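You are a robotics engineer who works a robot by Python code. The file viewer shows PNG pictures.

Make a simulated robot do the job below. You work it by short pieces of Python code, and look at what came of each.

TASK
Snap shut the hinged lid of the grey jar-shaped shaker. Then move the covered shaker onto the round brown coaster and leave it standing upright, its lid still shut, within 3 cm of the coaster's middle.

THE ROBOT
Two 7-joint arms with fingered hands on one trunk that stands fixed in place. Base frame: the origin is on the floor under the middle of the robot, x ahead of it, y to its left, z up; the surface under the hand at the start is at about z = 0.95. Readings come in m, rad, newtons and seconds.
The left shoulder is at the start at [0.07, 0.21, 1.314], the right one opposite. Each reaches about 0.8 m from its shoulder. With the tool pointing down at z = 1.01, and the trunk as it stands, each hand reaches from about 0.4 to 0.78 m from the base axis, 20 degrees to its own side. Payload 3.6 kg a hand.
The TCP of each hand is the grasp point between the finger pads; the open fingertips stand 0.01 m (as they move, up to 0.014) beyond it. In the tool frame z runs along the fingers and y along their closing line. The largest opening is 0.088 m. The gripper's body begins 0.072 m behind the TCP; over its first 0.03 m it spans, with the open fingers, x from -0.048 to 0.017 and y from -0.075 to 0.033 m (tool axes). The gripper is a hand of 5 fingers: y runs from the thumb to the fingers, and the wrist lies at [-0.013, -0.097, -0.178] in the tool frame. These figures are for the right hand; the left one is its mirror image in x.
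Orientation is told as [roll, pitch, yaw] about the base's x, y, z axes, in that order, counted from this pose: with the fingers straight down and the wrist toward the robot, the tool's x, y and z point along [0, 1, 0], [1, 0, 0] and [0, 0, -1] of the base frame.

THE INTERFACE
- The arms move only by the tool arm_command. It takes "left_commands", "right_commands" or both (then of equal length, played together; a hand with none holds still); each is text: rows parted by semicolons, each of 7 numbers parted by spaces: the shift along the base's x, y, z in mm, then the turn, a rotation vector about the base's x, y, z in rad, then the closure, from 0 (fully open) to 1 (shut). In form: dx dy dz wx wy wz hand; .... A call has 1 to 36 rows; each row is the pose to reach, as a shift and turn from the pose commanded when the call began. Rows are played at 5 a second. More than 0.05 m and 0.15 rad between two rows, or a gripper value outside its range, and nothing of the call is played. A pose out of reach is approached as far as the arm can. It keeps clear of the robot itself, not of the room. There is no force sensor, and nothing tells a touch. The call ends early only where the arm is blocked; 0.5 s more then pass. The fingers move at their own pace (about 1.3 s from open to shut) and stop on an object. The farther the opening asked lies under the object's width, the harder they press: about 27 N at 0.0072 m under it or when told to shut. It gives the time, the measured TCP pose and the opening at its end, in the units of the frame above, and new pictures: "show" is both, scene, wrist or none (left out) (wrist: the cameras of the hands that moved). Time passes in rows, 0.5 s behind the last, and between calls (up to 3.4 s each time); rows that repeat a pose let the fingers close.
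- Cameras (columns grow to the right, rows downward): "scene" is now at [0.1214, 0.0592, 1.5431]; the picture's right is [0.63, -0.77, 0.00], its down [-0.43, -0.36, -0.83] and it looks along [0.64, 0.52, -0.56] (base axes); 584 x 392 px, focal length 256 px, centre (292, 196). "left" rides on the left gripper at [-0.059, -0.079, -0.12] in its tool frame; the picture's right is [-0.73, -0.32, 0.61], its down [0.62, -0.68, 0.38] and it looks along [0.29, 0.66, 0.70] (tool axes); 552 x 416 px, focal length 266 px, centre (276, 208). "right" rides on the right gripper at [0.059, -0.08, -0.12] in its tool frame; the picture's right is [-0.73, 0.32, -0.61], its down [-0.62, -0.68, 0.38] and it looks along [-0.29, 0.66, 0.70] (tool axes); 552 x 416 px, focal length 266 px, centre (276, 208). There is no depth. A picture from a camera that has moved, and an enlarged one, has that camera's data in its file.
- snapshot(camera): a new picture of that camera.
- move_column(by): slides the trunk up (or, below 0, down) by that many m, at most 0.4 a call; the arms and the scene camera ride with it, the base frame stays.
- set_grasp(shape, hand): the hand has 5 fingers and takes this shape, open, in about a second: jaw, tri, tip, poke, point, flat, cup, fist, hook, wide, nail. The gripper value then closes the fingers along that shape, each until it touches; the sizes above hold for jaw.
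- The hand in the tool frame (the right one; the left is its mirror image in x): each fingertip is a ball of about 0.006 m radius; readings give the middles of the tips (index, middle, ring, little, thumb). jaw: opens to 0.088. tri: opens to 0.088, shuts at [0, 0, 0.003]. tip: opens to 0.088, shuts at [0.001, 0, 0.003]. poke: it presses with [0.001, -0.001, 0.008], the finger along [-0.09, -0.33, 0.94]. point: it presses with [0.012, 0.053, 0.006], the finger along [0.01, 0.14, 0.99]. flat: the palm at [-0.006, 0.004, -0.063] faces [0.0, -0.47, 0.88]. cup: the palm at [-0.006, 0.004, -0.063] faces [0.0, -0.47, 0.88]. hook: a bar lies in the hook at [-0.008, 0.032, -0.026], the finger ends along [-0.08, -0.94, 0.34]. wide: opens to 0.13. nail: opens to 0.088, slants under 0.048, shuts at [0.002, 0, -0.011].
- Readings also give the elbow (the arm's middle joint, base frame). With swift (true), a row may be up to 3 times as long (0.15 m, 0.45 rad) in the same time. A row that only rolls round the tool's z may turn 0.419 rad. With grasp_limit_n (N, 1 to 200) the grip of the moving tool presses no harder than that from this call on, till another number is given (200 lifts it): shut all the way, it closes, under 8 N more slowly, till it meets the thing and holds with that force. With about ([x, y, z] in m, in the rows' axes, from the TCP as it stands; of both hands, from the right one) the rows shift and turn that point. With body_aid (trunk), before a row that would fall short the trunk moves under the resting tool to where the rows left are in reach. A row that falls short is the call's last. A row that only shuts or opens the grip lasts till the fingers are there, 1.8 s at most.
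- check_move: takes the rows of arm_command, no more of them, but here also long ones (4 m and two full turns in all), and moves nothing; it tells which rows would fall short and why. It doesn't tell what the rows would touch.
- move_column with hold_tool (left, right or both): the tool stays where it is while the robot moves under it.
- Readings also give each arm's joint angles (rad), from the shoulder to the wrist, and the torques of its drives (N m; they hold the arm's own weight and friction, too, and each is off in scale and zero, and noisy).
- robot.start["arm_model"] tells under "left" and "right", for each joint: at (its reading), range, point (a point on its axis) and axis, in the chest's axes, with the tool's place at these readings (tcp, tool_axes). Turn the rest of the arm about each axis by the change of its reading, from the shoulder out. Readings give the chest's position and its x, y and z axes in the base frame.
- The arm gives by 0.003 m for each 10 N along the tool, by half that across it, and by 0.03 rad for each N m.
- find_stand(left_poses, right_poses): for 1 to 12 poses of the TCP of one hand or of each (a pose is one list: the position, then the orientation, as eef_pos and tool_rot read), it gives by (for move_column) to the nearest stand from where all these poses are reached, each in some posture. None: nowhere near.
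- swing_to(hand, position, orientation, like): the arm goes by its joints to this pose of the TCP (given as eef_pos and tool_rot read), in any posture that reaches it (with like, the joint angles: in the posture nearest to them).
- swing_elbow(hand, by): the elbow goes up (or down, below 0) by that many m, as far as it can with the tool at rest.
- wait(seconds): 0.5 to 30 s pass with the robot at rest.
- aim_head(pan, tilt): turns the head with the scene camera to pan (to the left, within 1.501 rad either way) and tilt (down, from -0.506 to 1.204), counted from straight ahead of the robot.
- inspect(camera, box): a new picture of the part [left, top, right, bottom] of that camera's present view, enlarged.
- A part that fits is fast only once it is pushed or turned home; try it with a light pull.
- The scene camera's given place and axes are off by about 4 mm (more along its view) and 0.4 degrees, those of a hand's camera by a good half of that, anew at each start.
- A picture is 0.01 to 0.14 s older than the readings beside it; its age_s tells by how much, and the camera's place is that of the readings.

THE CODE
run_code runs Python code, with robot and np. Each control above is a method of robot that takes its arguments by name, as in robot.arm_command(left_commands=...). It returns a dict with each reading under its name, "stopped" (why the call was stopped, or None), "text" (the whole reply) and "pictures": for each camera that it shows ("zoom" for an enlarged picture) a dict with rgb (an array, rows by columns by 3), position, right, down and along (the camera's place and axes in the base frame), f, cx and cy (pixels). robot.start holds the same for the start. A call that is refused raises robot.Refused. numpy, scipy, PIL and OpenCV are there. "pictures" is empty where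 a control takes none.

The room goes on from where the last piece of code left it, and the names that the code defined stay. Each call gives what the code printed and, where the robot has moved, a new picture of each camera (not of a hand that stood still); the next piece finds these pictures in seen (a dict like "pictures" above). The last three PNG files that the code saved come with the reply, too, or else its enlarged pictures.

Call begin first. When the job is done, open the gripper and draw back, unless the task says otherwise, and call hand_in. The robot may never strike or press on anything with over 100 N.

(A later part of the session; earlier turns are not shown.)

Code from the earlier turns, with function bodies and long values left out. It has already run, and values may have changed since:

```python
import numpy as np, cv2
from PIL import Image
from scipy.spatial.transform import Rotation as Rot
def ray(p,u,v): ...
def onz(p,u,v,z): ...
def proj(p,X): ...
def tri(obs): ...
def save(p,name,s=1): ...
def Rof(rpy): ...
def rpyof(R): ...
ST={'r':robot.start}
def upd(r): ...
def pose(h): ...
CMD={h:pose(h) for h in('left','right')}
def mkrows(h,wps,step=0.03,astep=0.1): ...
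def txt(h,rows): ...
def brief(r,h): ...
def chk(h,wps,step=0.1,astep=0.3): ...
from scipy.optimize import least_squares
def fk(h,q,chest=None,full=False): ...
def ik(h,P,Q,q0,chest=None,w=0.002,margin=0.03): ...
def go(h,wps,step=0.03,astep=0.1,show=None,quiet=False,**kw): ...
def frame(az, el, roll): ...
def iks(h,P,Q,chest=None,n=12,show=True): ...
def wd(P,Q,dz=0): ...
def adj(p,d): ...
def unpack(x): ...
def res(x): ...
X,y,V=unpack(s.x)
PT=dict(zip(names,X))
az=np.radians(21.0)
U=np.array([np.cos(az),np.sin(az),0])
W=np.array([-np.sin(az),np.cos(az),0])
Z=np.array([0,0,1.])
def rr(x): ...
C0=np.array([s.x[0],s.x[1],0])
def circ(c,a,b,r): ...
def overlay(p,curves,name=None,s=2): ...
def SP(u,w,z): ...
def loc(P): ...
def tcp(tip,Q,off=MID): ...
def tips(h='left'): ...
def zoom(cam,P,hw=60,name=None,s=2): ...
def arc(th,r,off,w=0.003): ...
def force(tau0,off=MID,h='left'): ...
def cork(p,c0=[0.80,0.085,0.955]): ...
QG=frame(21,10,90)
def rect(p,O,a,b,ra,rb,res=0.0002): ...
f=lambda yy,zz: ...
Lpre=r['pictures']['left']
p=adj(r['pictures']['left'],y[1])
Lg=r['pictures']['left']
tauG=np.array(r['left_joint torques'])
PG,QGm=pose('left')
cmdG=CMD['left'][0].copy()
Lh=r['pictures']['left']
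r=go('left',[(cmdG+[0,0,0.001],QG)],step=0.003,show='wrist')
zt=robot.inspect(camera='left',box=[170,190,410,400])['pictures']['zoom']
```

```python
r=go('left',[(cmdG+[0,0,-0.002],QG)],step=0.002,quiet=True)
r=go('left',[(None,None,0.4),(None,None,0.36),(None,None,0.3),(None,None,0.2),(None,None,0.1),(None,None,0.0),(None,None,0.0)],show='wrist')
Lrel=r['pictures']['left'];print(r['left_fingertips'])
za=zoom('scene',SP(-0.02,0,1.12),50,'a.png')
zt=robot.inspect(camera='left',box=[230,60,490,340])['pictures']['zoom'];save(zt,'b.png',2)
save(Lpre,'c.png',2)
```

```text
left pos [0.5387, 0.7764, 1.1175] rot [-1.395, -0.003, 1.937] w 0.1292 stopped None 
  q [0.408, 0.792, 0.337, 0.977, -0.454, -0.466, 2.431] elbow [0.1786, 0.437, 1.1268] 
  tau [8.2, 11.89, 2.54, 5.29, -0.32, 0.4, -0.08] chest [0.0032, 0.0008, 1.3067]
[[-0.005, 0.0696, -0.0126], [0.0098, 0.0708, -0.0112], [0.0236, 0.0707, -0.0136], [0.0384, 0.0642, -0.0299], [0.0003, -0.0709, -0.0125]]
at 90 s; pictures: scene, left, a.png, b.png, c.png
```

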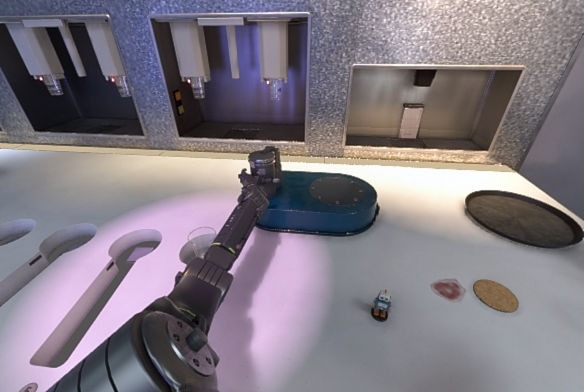

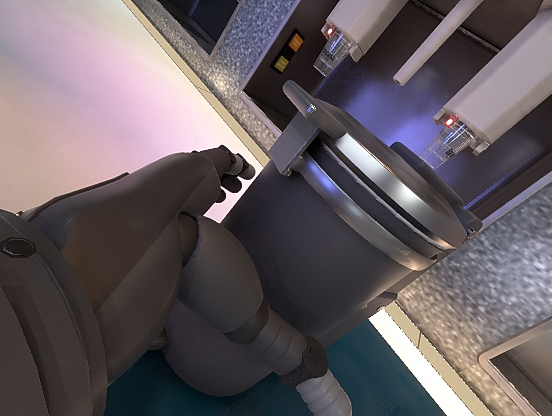

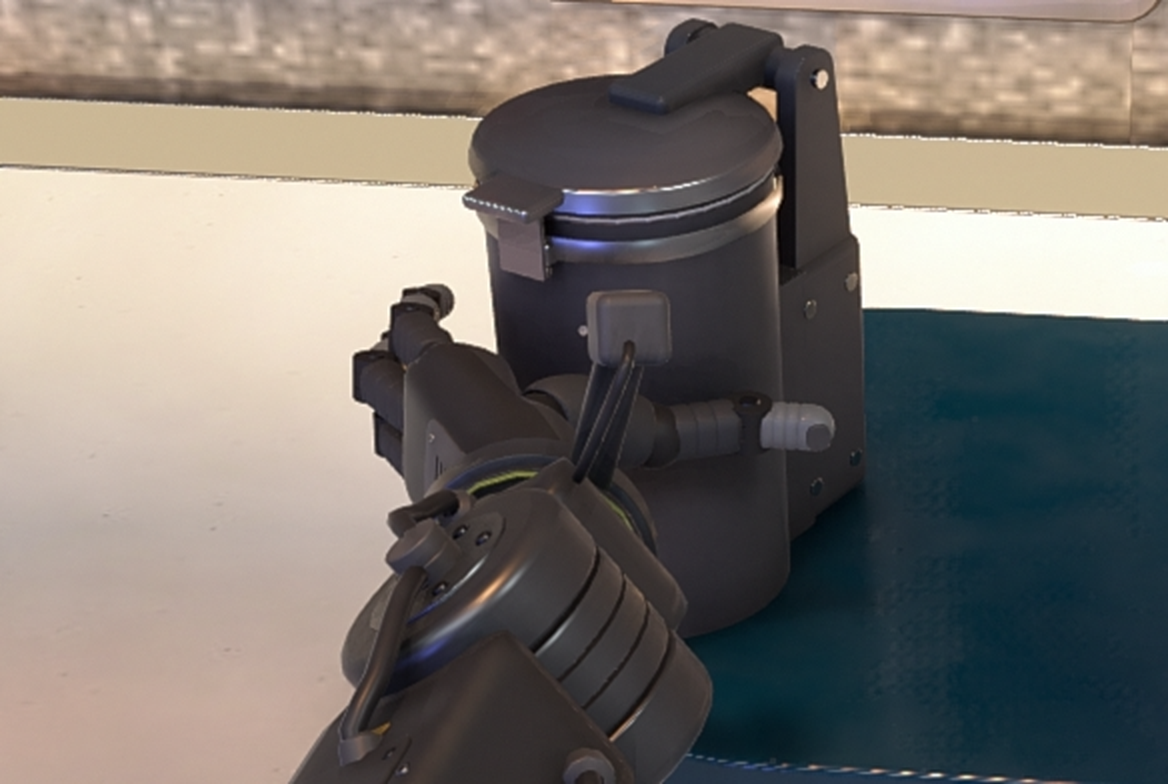

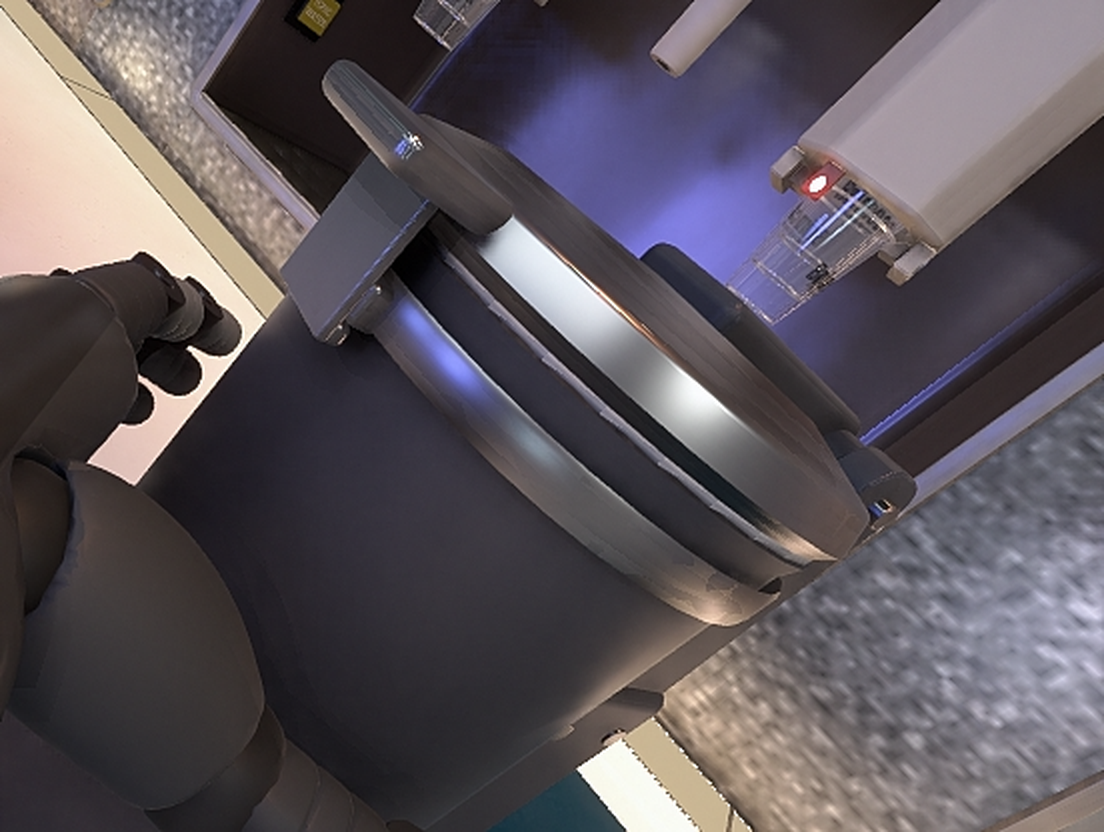

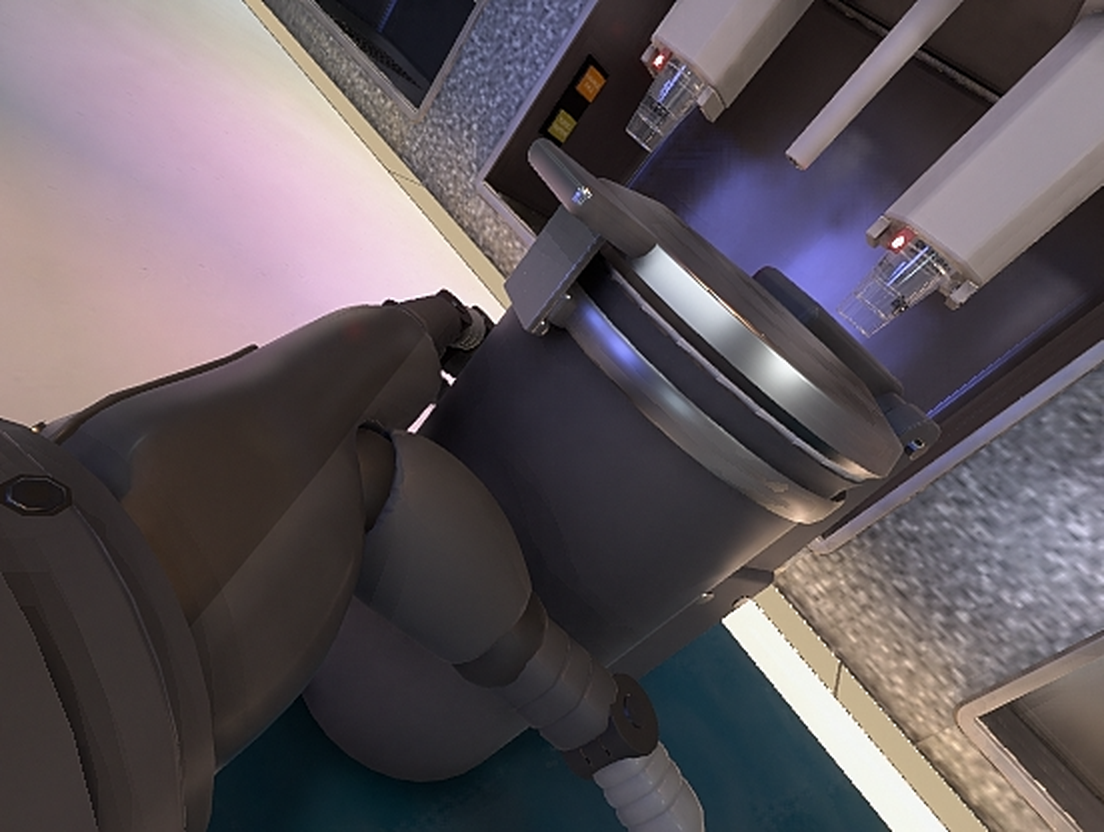

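```python
def onplane(p,u,v,n,P0):
    o,d=ray(p,u,v);return o+d*((P0-o)@n)/(d@n)
Lp=adj(Lpre,y[1])
M={k:loc(PT[k])-[0,0,1.044] for k in('pin','r1','r2','r3','r4','foot')}
for k,uv,u in (('tR',(584,194),-0.0598),('tL',(536,146),-0.0598),('hR',(534,333),-0.0495),('hL',(505,283),-0.0495)):
    M[k]=loc(onplane(Lp,uv[0]/2,uv[1]/2,U,SP(u,0,1)))-[0,0,1.044];print(k,M[k])
for k in('pin','r1','r2'): print(k,proj(Lp,PT[k])*2)
def fitpose(obs,x0,free=(0,1,2,3,4,5)):
    x0=np.array(x0,float);free=list(free)
    def f(v):
        x=x0.copy();x[free]=v;R=Rot.from_euler('xyz',x[3:]).as_matrix();e=[]
        for p,dct in obs:
            for k,uv in dct.items():
                o,d=ray(p,uv[0]/2,uv[1]/2);e+=list(np.cross(x[:3]+R@M[k]-o,d))
        return np.array(e)*1000
    s=least_squares(f,x0[free]);x=x0.copy();x[free]=s.x;return x,np.sqrt(np.mean(s.fun**2))
x0=np.r_[C0[:2],1.044,0,0,az]
obsL=(adj(zt,y[1]),{'tR':(409,146),'tL':(335,70),'hR':(325,344),'hL':(281,272),'pin':(882,507),'r2':(612,738),'r1':(563,733)})
obsS=(adj(za,y[0]),{'pin':(820,78),'r1':(811,308),'r2':(851,282),'r3':(816,486),'r4':(855,458),'tR':(525,214),'tL':(465,200),'hR':(543,281),'hL':(503,269)})
for o in ([obsL],[obsS],[obsL,obsS]):
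    x,e=fitpose(o,x0,(0,1,5));print(x,e,loc(x[:3]),np.degrees(x[5]))
x,e=fitpose([obsL,obsS],x0);print(x,e)
```

```text
tR [-0.0598 -0.0084  0.1475]
tL [-0.0598  0.0144  0.1468]
hR [-0.0495 -0.0065  0.1225]
hL [-0.0495  0.0125  0.1219]
pin [919.6338 449.3622]
r1 [710.7117 596.5242]
r2 [747.0319 599.0671]
[0.5417 0.7825 1.044  0.     0.     0.3421] 0.6945674049099403 [ 0.0068 -0.0018  1.044 ] 19.598771571237698
[0.5427 0.7812 1.044  0.     0.     0.3658] 0.581600817642408 [ 0.0073 -0.0035  1.044 ] 20.961067712571737
[0.5421 0.7813 1.044  0.     0.     0.3598] 0.7906434035832781 [ 0.0067 -0.0031  1.044 ] 20.615891100687723
[ 0.5403  0.7779  1.0451 -0.0086  0.008   0.3742] 0.6663438174874703
at 90 s; pictures: none, as the robot has not moved
```

```python
def crop(p,box,s=3):
    return Image.fromarray(np.asarray(p['rgb']).astype(np.uint8)).crop(box).resize(((box[2]-box[0])*s,(box[3]-box[1])*s),Image.LANCZOS)
crop(Lg,(130,60,490,416)).save('a.png');crop(Lh,(130,60,490,416)).save('b.png')
```

```text
at 90 s; pictures: a.png, b.png
```

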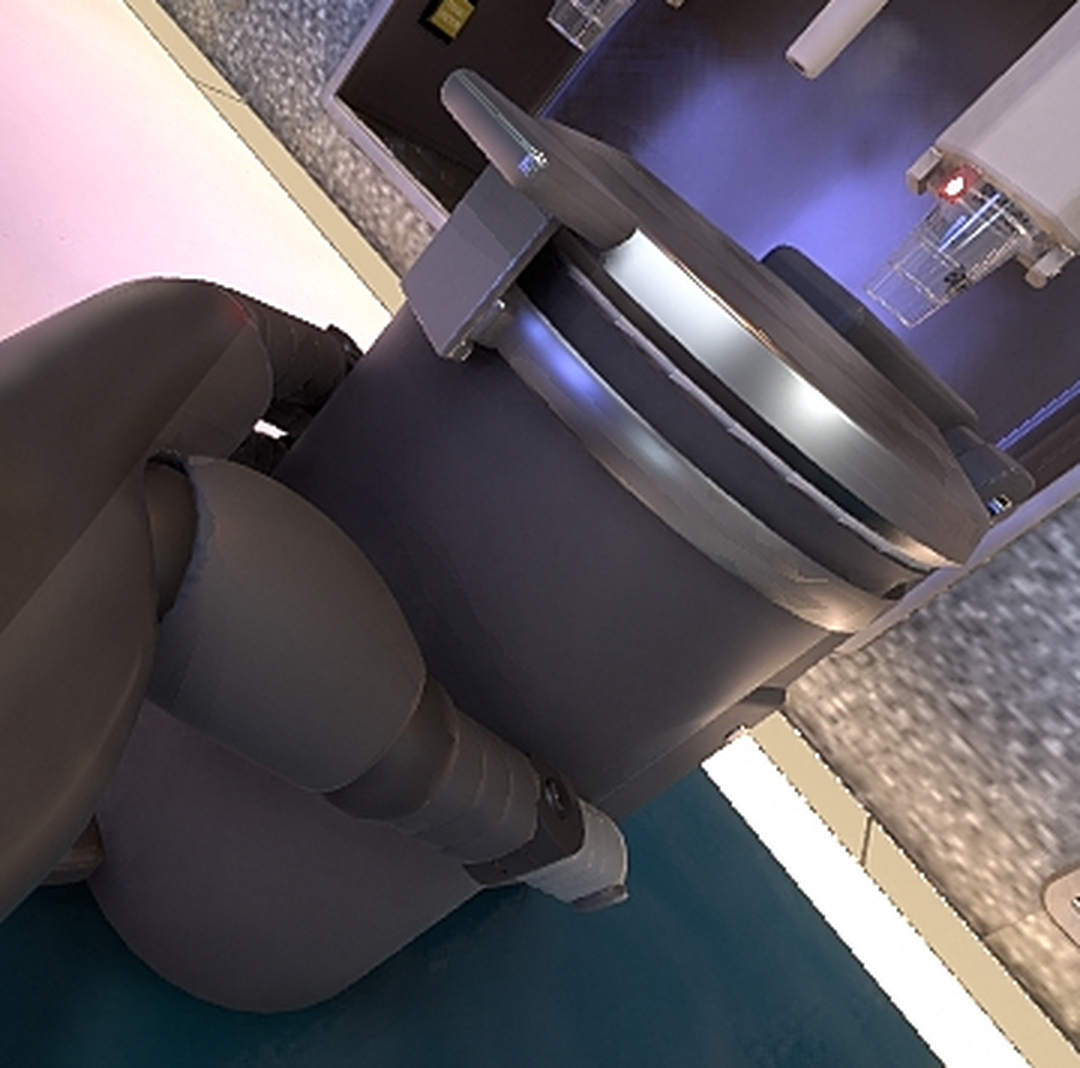

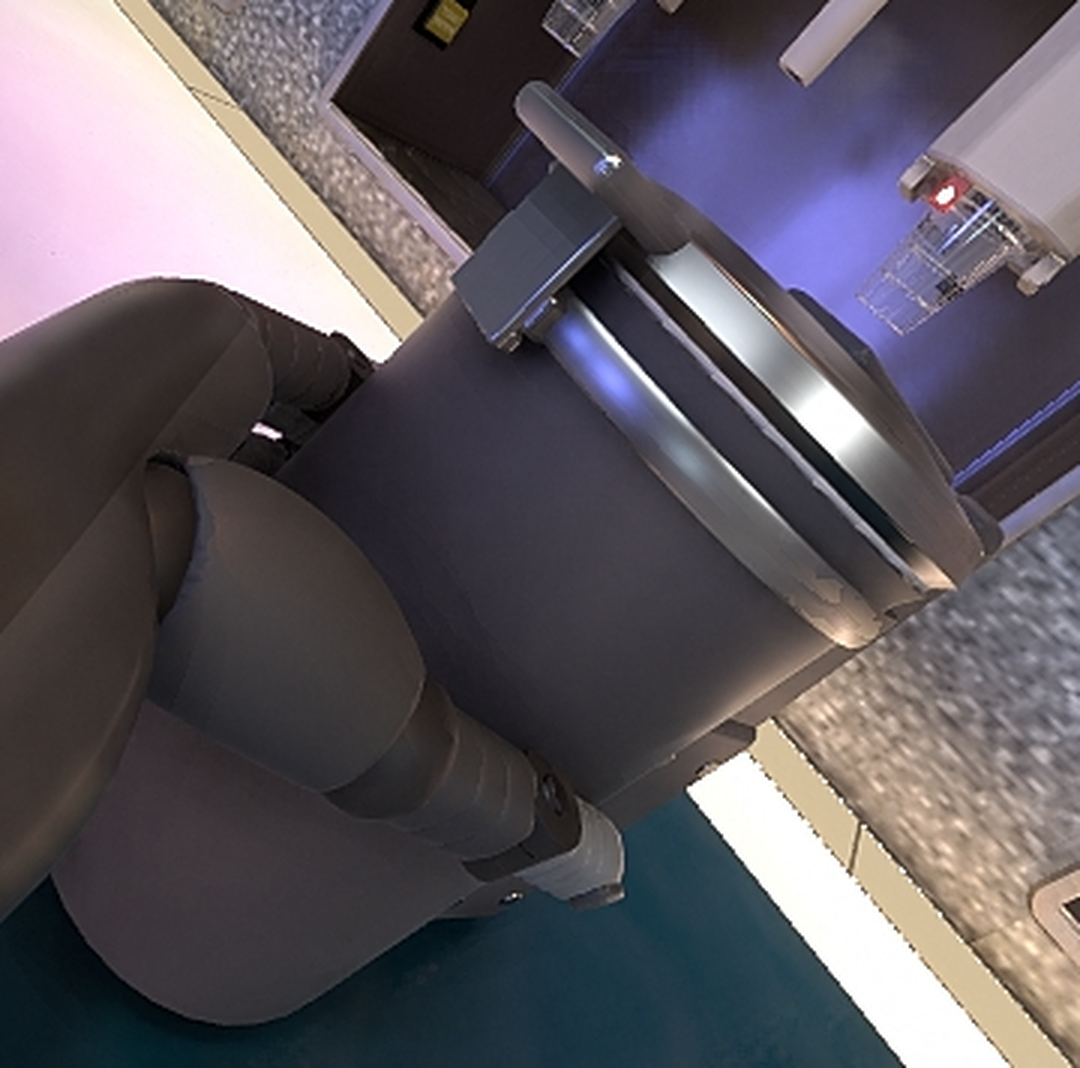

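```python
cv_=lambda d:{k:(2*(130+u/3),2*(60+v/3)) for k,(u,v) in d.items()}
og=cv_({'tR':(534,161),'tL':(453,81),'hR':(445,359),'hL':(402,285),'pin':(1001,505),'r2':(738,735)})
oh=cv_({'tR':(609,164),'tL':(528,93),'hR':(497,349),'hL':(453,279),'r2':(707,770),'r4':(511,899)})
xs={}
for n,p,o in (('g',Lg,og),('h',Lh,oh)):
    x,e=fitpose([(adj(p,y[1]),o)],x0);R=Rot.from_euler('xyz',x[3:]).as_matrix();xs[n]=x
    print(n,loc(x[:3]),np.degrees(x[3:]),e,'rear edge z',(x[:3]+R@[0.08,0,0])[2])
    if n=='g': print('centre in tool',QGm.T@(x[:3]+R@[0,0,0.076]-PG))
```

```text
g [ 0.0039 -0.0056  1.0434] [-1.0072  0.7106 23.0023] 0.4716067162937719 rear edge z 1.0423653568552267
centre in tool [-0.      0.0027  0.0038]
h [-0.0038 -0.0017  1.0545] [-0.8033  8.3184 19.4795] 0.2117159254647968 rear edge z 1.04296129020519
at 90 s; pictures: none, as the robot has not moved
```

```python
C1=np.array([0.5420,0.7816,0]);az1=20.5
def grasp_frame(azd,psi):
    a=np.array([0,0.6,0.8]);return frame(azd,0,90)@Rot.from_rotvec(-a*np.radians(psi)).as_matrix()
for s_ in (20,-20): print(s_,grasp_frame(0,s_).T@[0,0,-1])
psi=20 if (grasp_frame(0,20).T@[0,0,-1])[1]>0 else -20
QH=grasp_frame(az1-3,psi)
PH=C1+Z*1.136-QH@np.array([0,0.003,0.0])
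print(PH,wd(PH,QH),ik('left',PH,QH,np.array(ST['r']['left_joint angles'])))
CMD['left']=pose('left')
w=[(CMD['left'][0]-U*0.025+Z*0.005,QG),(PH-U*0.03,QH)]
c=chk('left',w+[(PH,QH)])
if 'every row' in c['text']:
    r=go('left',w,step=0.01,astep=0.06,quiet=True)
    r=go('left',[(PH-U*0.008,QH)],step=0.005,show='wrist')
    za=zoom('scene',SP(-0.02,0,1.12),55,'a.png')
    print(tips())
```

```text
20 [ 0.9397  0.2736 -0.2052]
-20 [ 0.9397 -0.2736  0.2052]
[0.5428 0.7788 1.1368] (array([0.4074, 0.6293, 1.1155]), np.float64(0.5730493271470865)) (array([ 0.6002,  0.6101,  0.709 ,  0.8233, -0.5671, -0.0957,  2.4773]), np.float64(3.2786201966401896e-05), np.float64(0.00027560252460401735))
every row is in reach
left fingertips at the last pose, as now bent (base frame): [[0.511, 0.841, 1.121], [0.516, 0.839, 1.106], [0.517, 0.835, 1.094], [0.508, 0.821, 1.078], [0.549, 0.709, 1.155]]
left pos [0.5351, 0.7755, 1.1387] rot [-1.786, 0.283, 1.848] w 0.1292 stopped None 
  q [0.513, 0.618, 0.663, 0.93, -0.52, -0.168, 2.534] elbow [0.2059, 0.4046, 1.1069] 
  tau [9.09, 10.09, 0.35, 5.43, -0.11, 0.54, -0.12] chest [0.0041, 0.0008, 1.305]
[[-0.0092  0.0623  1.1214]
 [-0.0049  0.0591  1.1074]
 [-0.0047  0.0551  1.094 ]
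 [-0.0199  0.0451  1.0789]
 [-0.0201 -0.0736  1.1557]]
at 94 s; pictures: scene, left, a.png
```

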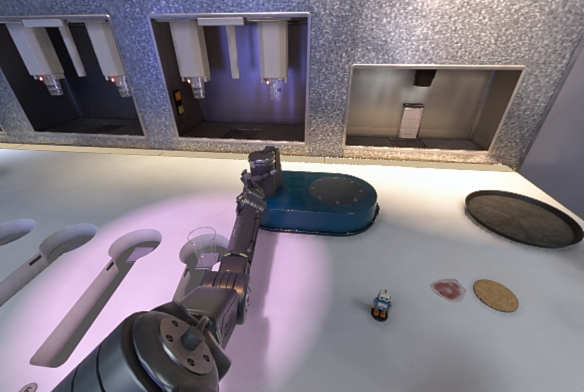

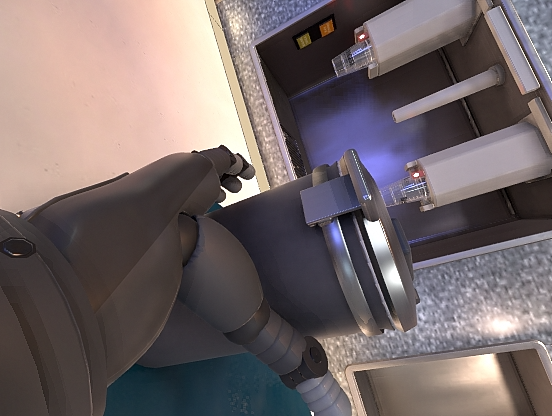

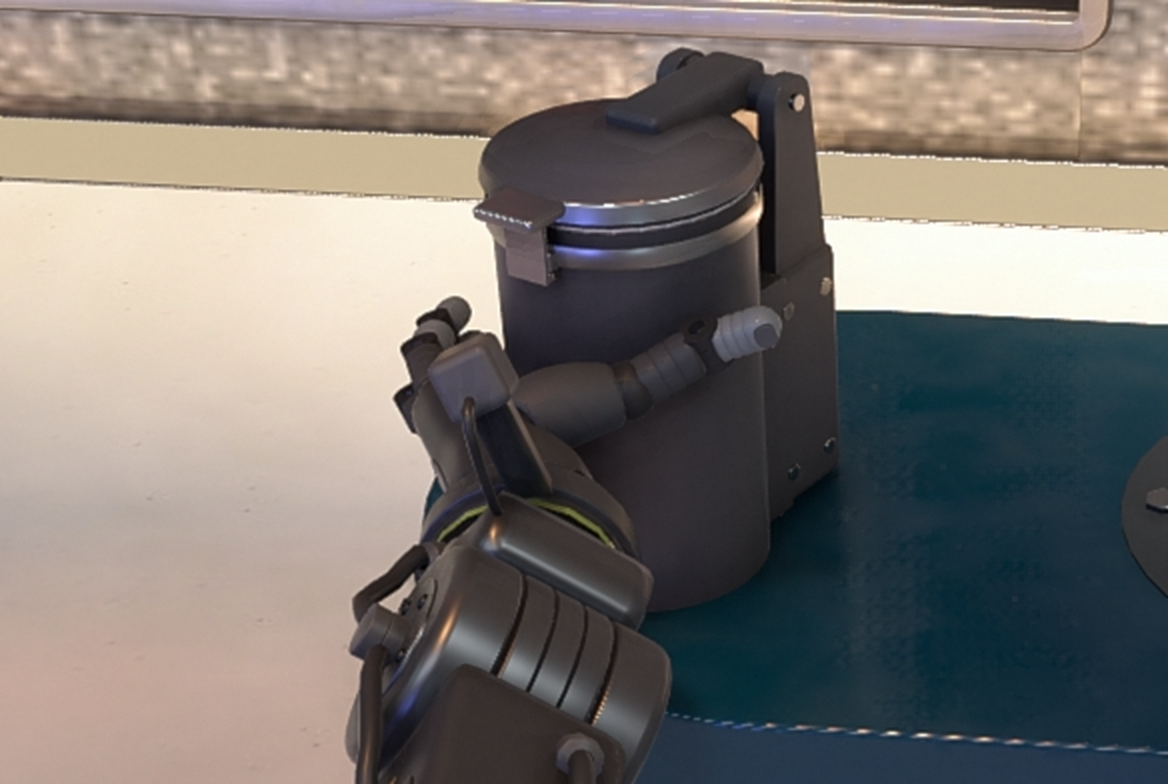

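```python
PH2=PH-Z*0.003+U*0.001
r=go('left',[(PH2,QH)],step=0.003,show='wrist',quiet=True);La=r['pictures']['left']
r=go('left',[(None,None,g) for g in (0.08,0.15,0.2,0.25,0.3,0.35,0.4,0.4)],grasp_limit_n=7,quiet=True,show='wrist');print(r['left_gripper_width'],r['left_fingertips']);Lb=r['pictures']['left']
r=go('left',[(None,None,g) for g in (0.5,0.6)],grasp_limit_n=15,quiet=True);print(r['left_gripper_width'],r['left_fingertips'])
r=go('left',[(None,None,g) for g in (1.0,1.0)],grasp_limit_n=200,show='wrist');print(r['left_fingertips']);print(tips())
Lg=r['pictures']['left'];tauG=np.array(r['left_joint torques']);PG,QGm=pose('left')
za=zoom('scene',SP(-0.02,0,1.12),55,'a.png')
Image.fromarray(np.hstack([q['rgb'][100:416,130:460] for q in (La,Lb,Lg)]).astype(np.uint8)).resize((1584,506),Image.LANCZOS).save('b.png')
```

```text
0.1199 [[-0.0054, 0.0625, -0.0066], [0.0104, 0.064, -0.0058], [0.023, 0.0612, -0.0056], [0.0365, 0.0601, -0.0247], [0.0005, -0.0618, -0.0068]]
0.1199 [[-0.0054, 0.0625, -0.0066], [0.0104, 0.064, -0.0058], [0.023, 0.0612, -0.0056], [0.0365, 0.0601, -0.0247], [0.0005, -0.0618, -0.0068]]
left pos [0.544, 0.7794, 1.1346] rot [-1.785, 0.279, 1.848] w 0.1199 stopped None 
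  q [0.585, 0.611, 0.696, 0.843, -0.579, -0.112, 2.512] elbow [0.2204, 0.4025, 1.1156] 
  tau [10.02, 10.34, 0.03, 5.79, 0.02, 0.64, -0.02] chest [0.0038, 0.0006, 1.305]
[[-0.0054, 0.0625, -0.0066], [0.0104, 0.064, -0.0058], [0.023, 0.0612, -0.0056], [0.0365, 0.0601, -0.0247], [0.0005, -0.0618, -0.0068]]
[[ 0.0057  0.056   1.1211]
 [ 0.0096  0.0529  1.106 ]
 [ 0.0119  0.0466  1.095 ]
 [-0.0043  0.0422  1.0787]
 [-0.004  -0.0647  1.1498]]
at 99 s; pictures: scene, left, a.png, b.png
```

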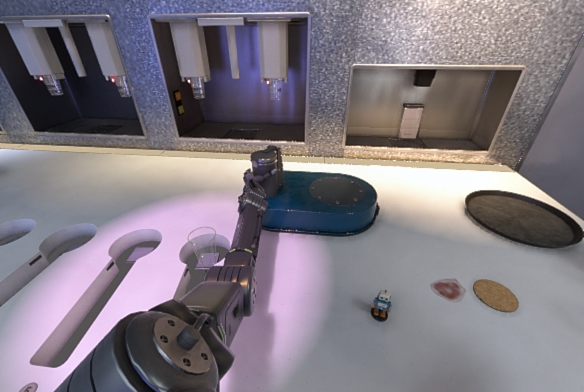

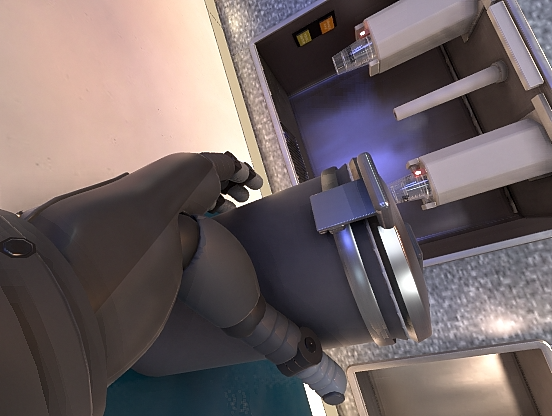

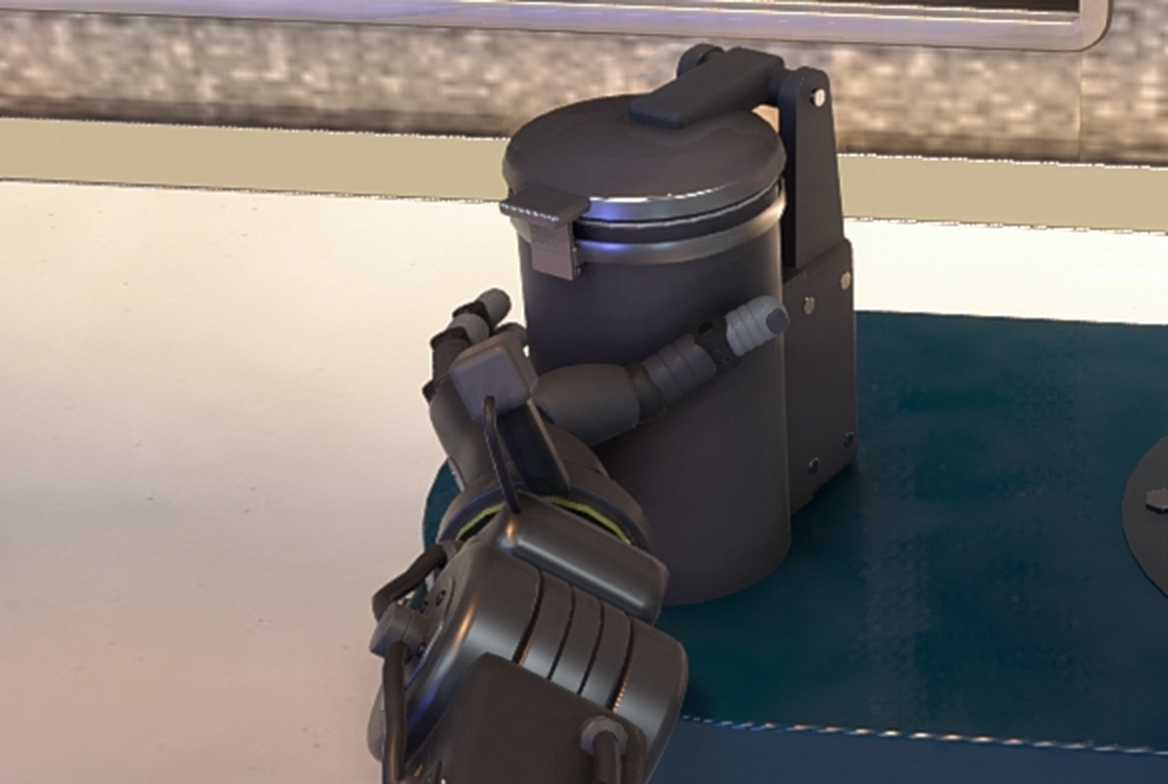

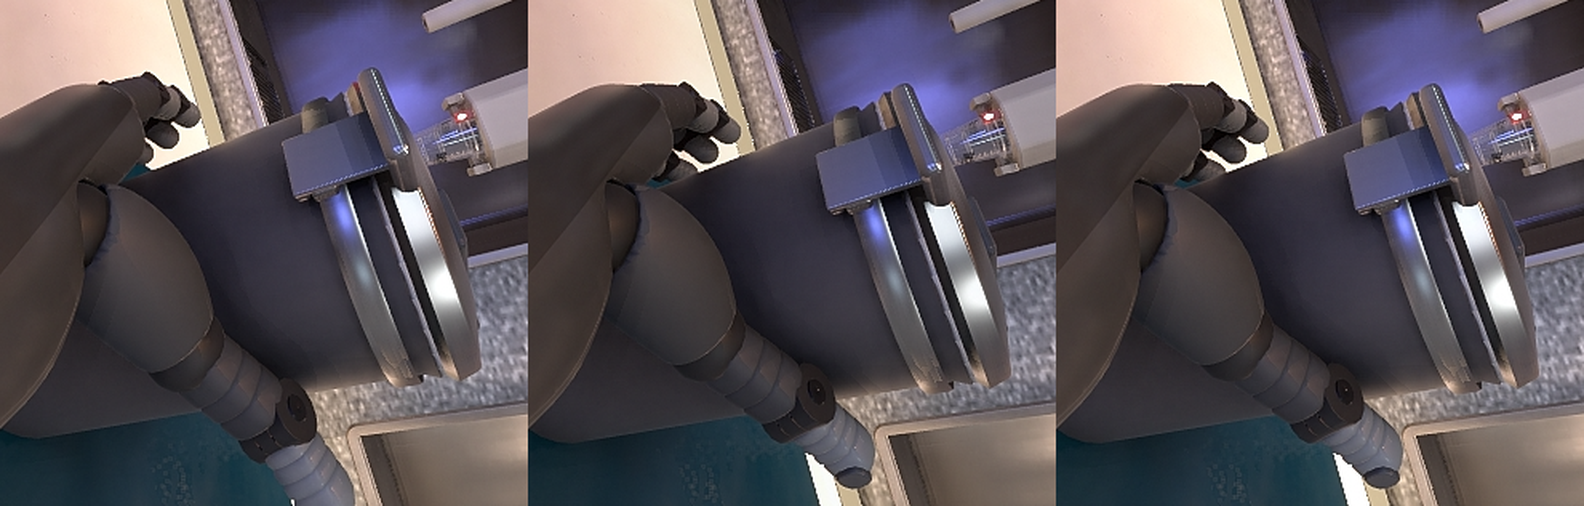

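```python
r=go('left',[(None,None,0.0),(None,None,0.0),(None,None,0.0)],quiet=True)
QN=frame(19,0,88)
r=go('left',[(PH2-U*0.015,QH),(C1+Z*1.136-U*0.02,QN)],step=0.008,astep=0.06,show='wrist')
za=zoom('scene',SP(-0.0,0,1.12),50,'a.png')
zt=robot.inspect(camera='left',box=[230,100,490,380])['pictures']['zoom'];save(zt,'b.png',2)
```

```text
left pos [0.5216, 0.7759, 1.1364] rot [-1.565, -0.034, 1.904] w 0.1297 stopped None 
  q [0.414, 0.654, 0.618, 1.018, -0.623, -0.23, 2.377] elbow [0.1846, 0.4099, 1.0986] 
  tau [8.31, 10.95, 1.12, 5.46, -0.26, 0.58, -0.11] chest [0.0037, 0.0009, 1.305]
at 102 s; pictures: scene, left, a.png, b.png
```

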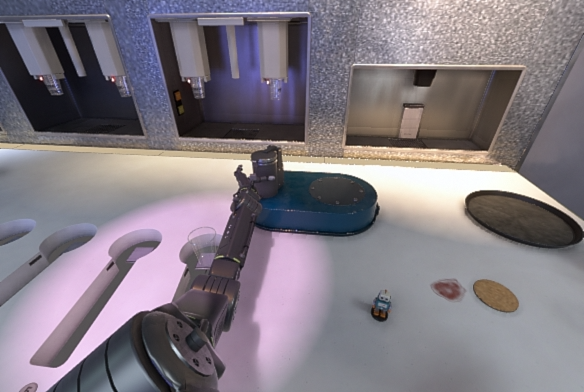

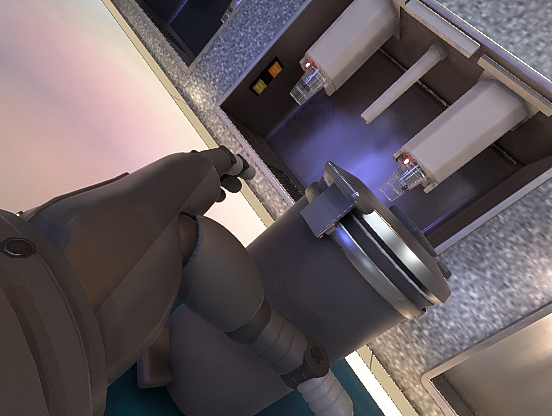

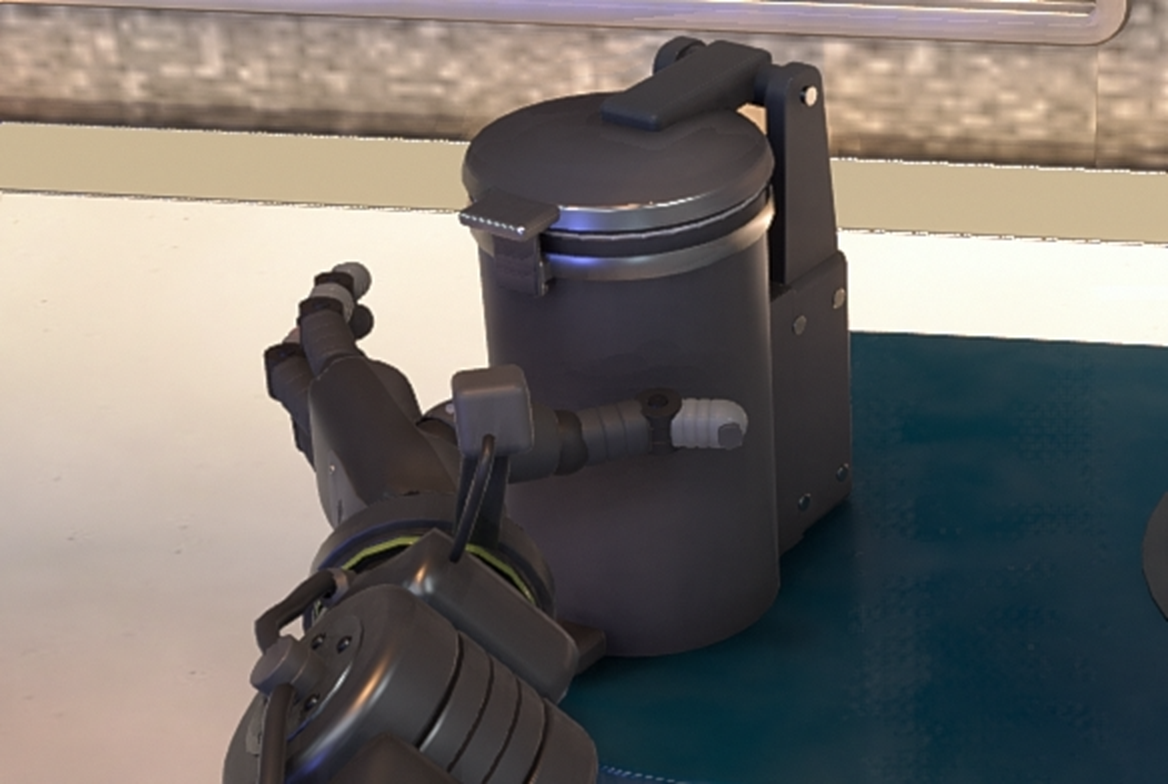

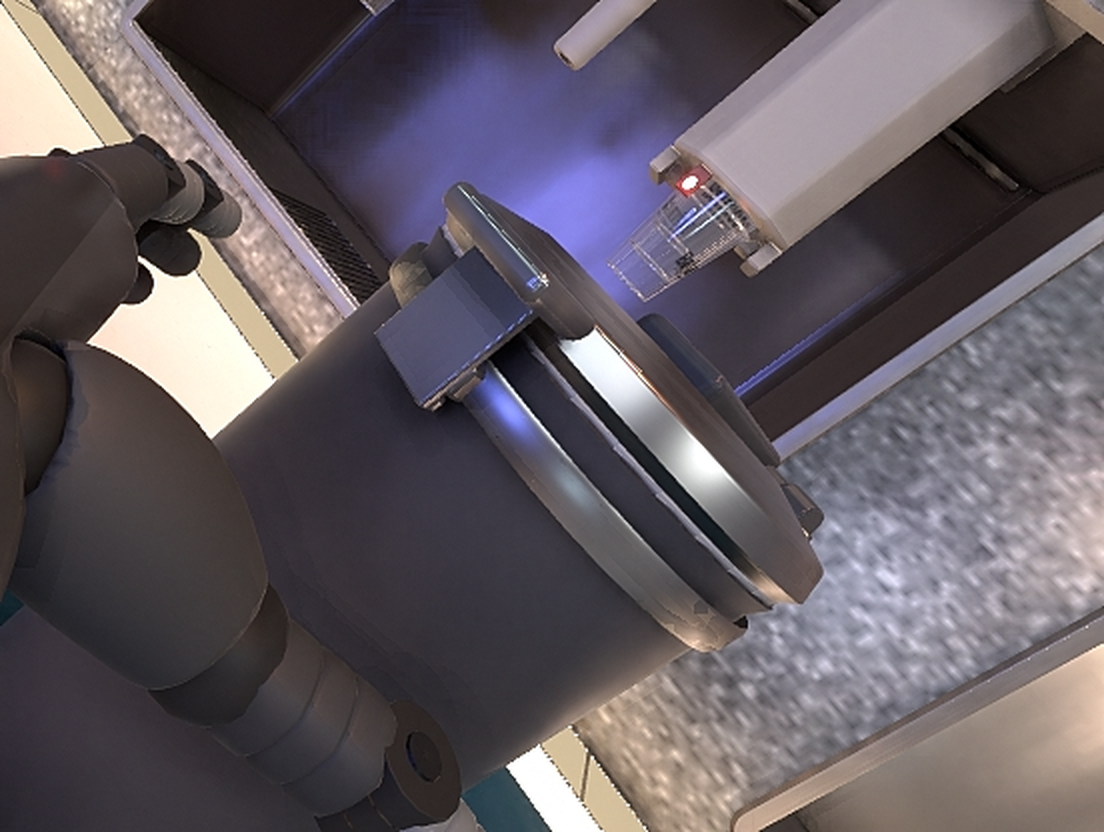

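```python
obsL=(adj(zt,y[1]),{'tR':(538,283),'tL':(456,192),'hR':(423,408),'hL':(375,335)})
obsS=(adj(za,y[0]),{'pin':(809,95),'r1':(799,325),'r2':(839,298),'r3':(804,502),'r4':(842,472),'tR':(521,231),'tL':(461,217),'hR':(537,296),'hL':(497,286)})
for o in ([obsL],[obsS],[obsL,obsS]):
    x,e=fitpose(o,x0,(0,1,5));print(x,e,loc(x[:3]),np.degrees(x[5]))
C2=np.r_[x[:2],0];az2=np.degrees(x[5])
QN=frame(az2-8,-2,88)
PN=C2+Z*1.138-QN@np.array([0,0.001,0.003])
print(PN,wd(PN,QN))
c=chk('left',[(PN-U*0.02,QN),(PN,QN)])
if 'every row' in c['text']:
    r=go('left',[(PN-U*0.02,QN),(PN,QN)],step=0.005,show='wrist');La=r['pictures']['left']
    P_,Q_=pose('left');print('centre in tool',Q_.T@(C2+Z*P_[2]-P_))
```

```text
[0.5527 0.776  1.044  0.     0.     0.2907] 0.3391263191430477 [ 0.0147 -0.0119  1.044 ] 16.657612198330806
[0.5515 0.7803 1.044  0.     0.     0.3751] 0.6151307030918206 [ 0.0151 -0.0074  1.044 ] 21.48924301104527
[0.5515 0.7804 1.044  0.     0.     0.3737] 0.5813042929560053 [ 0.0152 -0.0074  1.044 ] 21.411440763817264
[0.5488 0.7787 1.1379] (array([0.3991, 0.6436, 1.1161]), np.float64(0.5786805380596883))
every row is in reach
left fingertips at the last pose, as now bent (base frame): [[0.52, 0.844, 1.146], [0.521, 0.846, 1.131], [0.518, 0.846, 1.118], [0.504, 0.835, 1.102], [0.552, 0.707, 1.137]]
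left pos [0.5478, 0.7799, 1.1399] rot [-1.612, -0.031, 1.808] w 0.1298 stopped None 
  q [0.545, 0.691, 0.6, 0.81, -0.62, -0.035, 2.347] elbow [0.2082, 0.4156, 1.1237] 
  tau [8.74, 10.62, 0.51, 5.93, 0.04, 0.46, -0.03] chest [0.0043, 0.0009, 1.305]
centre in tool [ 0.0001 -0.0004  0.0037]
at 104 s; pictures: scene, left
```

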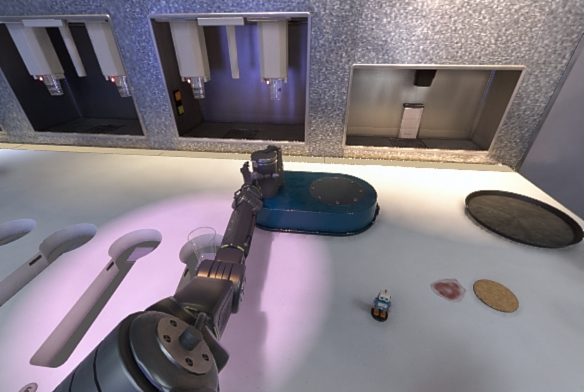

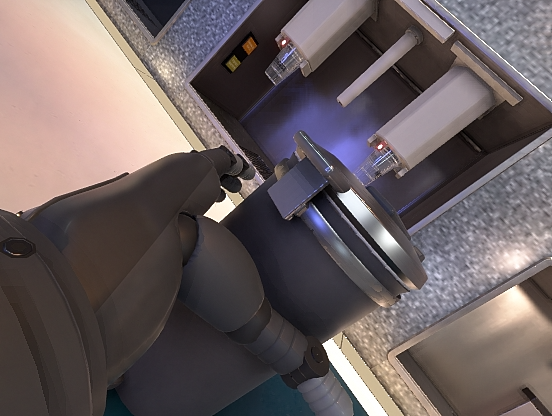

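```python
r=go('left',[(None,None,g) for g in (0.08,0.15,0.2,0.25,0.3,0.35,0.4,0.4)],grasp_limit_n=7,quiet=True,show='wrist');print(r['left_gripper_width'],r['left_fingertips']);Lb=r['pictures']['left']
r=go('left',[(None,None,g) for g in (0.5,0.6)],grasp_limit_n=15,quiet=True);print(r['left_gripper_width'],r['left_fingertips'])
r=go('left',[(None,None,g) for g in (1.0,1.0)],grasp_limit_n=200,show='wrist');print(r['left_fingertips']);print(tips())
Lg=r['pictures']['left'];tauG=np.array(r['left_joint torques']);PG,QGm=pose('left')
za=zoom('scene',SP(0.0,0,1.12),50,'a.png')
Image.fromarray(np.hstack([q['rgb'][100:416,130:460] for q in (La,Lb,Lg)]).astype(np.uint8)).resize((1584,506),Image.LANCZOS).save('b.png')
print(r['text'])
```

```text
0.0831 [[-0.0047, 0.0528, -0.0013], [0.0087, 0.049, 0.0026], [0.0227, 0.0481, 0.0], [0.0351, 0.0472, -0.0164], [-0.0001, -0.0472, 0.0009]]
0.0835 [[-0.0046, 0.0509, 0.002], [0.0091, 0.0479, 0.0031], [0.0227, 0.0481, 0.0], [0.0355, 0.0468, -0.0168], [0.0, -0.0487, 0.0017]]
left pos [0.5479, 0.7791, 1.139] rot [-1.612, -0.032, 1.808] w 0.084 stopped None 
  q [0.543, 0.689, 0.604, 0.812, -0.621, -0.031, 2.346] elbow [0.2045, 0.4161, 1.1253] 
  tau [9.63, 11.2, 0.83, 5.96, -0.04, 0.56, -0.03] chest [0.0038, 0.0008, 1.305]
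[[-0.0039, 0.0497, 0.0012], [0.0091, 0.0479, 0.0031], [0.0227, 0.0481, 0.0], [0.0355, 0.0468, -0.0168], [-0.0015, -0.0465, 0.0019]]
[[ 0.0188  0.0417  1.1445]
 [ 0.021   0.04    1.1316]
 [ 0.0186  0.041   1.1179]
 [ 0.0024  0.0422  1.1044]
 [ 0.0072 -0.0536  1.1391]]
clock: 110.4
left_eef_pos: [0.5479, 0.7791, 1.139]
left_tool_rot: [-1.612, -0.032, 1.808]
left_gripper_width: 0.084
left_shape: wide
left_fingertips: [[-0.0039, 0.0497, 0.0012], [0.0091, 0.0479, 0.0031], [0.0227, 0.0481, 0.0], [0.0355, 0.0468, -0.0168], [-0.0015, -0.0465, 0.0019]]
left_joint angles: [0.543, 0.689, 0.604, 0.812, -0.621, -0.031, 2.346]
left_joint torques: [9.63, 11.2, 0.83, 5.96, -0.04, 0.56, -0.03]
left_elbow: [0.2045, 0.4161, 1.1253]
right_eef_pos: [0.6192, -0.1734, 1.2813]
right_tool_rot: [0.009, -0.199, 0.547]
right_gripper_width: 0.0875
right_shape: jaw
right_fingertips: [[0.0048, 0.0497, 0.0015], [-0.009, 0.0495, 0.0026], [-0.0222, 0.0508, -0.0001], [-0.0368, 0.0473, -0.016], [-0.0002, -0.0501, 0.0009]]
right_joint angles: [2.121, 0.826, -1.95, 1.574, -1.347, 0.77, -2.946]
right_joint torques: [12.16, -1.93, 7.54, -0.89, -0.08, -0.58, -0.04]
right_elbow: [0.2673, -0.4171, 1.4162]
left joints allow a turn about the tool's z of: [0.349, -1.571]
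trunk travel left (down, up): [-0.841, 0.099]
chest position: [0.0038, 0.0008, 1.305]
chest axes: [[1.0, 0.0, -0.0026], [0.0, 1.0, -0.0008], [0.0026, 0.0008, 1.0]]
head pan, tilt: [0.899, 0.548]
at 110 s; pictures: scene, left, a.png, b.png
```

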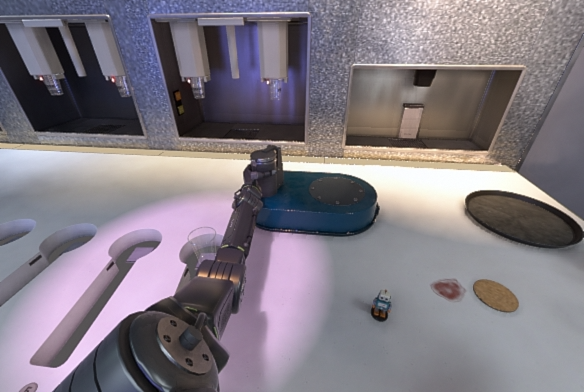

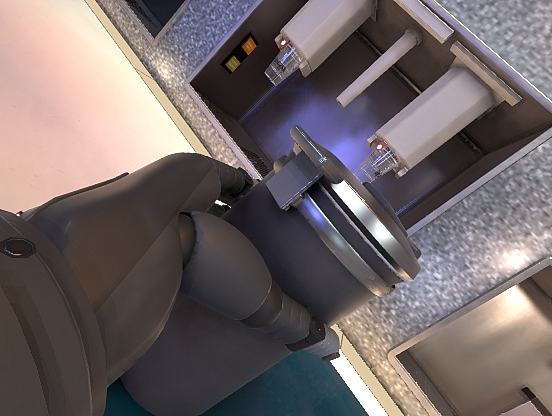

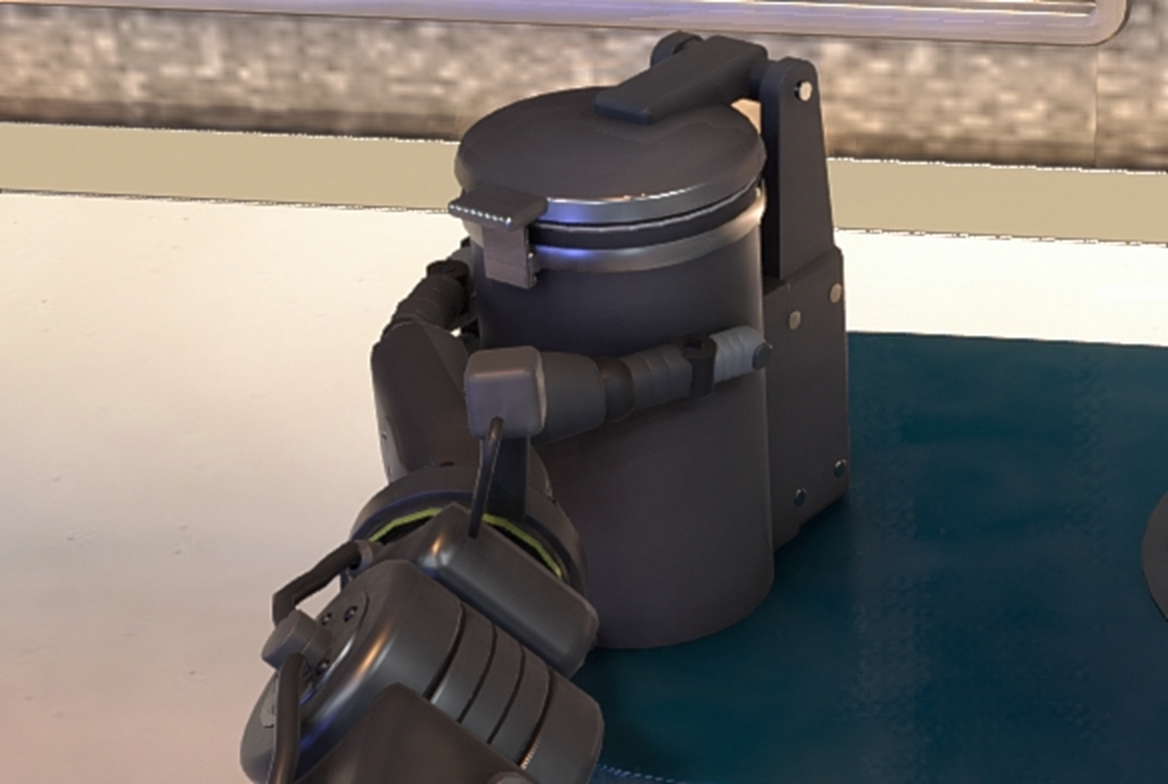

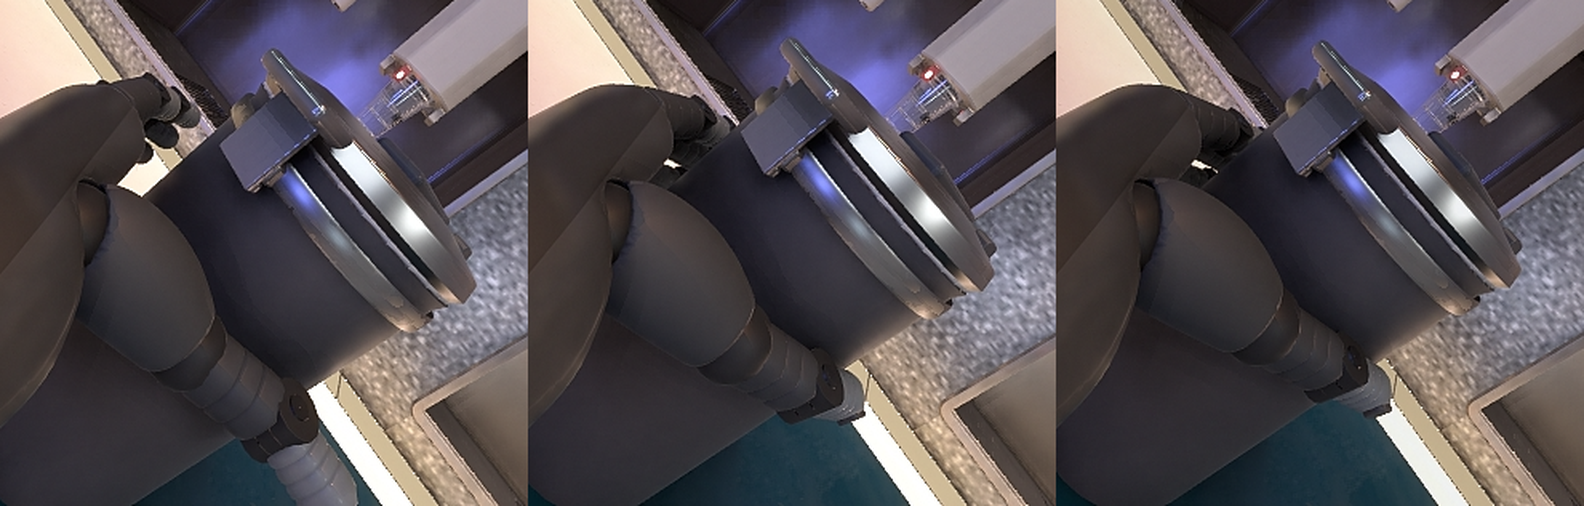

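```python
cmdG=CMD['left'][0].copy()
r=go('left',[(cmdG+[0,0,0.012],QN)],step=0.003,show='wrist');print(r['left_fingertips'],force(tauG,np.zeros(3)))
Lh=r['pictures']['left']
za=zoom('scene',SP(0.0,0,1.12),50,'a.png')
Image.fromarray(np.hstack([q['rgb'][100:416,110:460] for q in (Lg,Lh)]).astype(np.uint8)).resize((1400,632),Image.LANCZOS).save('b.png')
```

```text
left pos [0.5481, 0.7803, 1.1487] rot [-1.606, -0.029, 1.809] w 0.0844 stopped None 
  q [0.522, 0.719, 0.546, 0.845, -0.571, -0.082, 2.368] elbow [0.2019, 0.4242, 1.1268] 
  tau [10.71, 13.91, 1.4, 8.15, 0.11, 1.23, 0.15] chest [0.0047, 0.0025, 1.3062]
[[-0.0038, 0.0495, 0.002], [0.0109, 0.0477, 0.0032], [0.0236, 0.0489, 0.0005], [0.036, 0.0479, -0.0165], [-0.0002, -0.0465, 0.002]] [ 6.2945  4.6482 -4.7407]
at 112 s; pictures: scene, left, a.png, b.png
```

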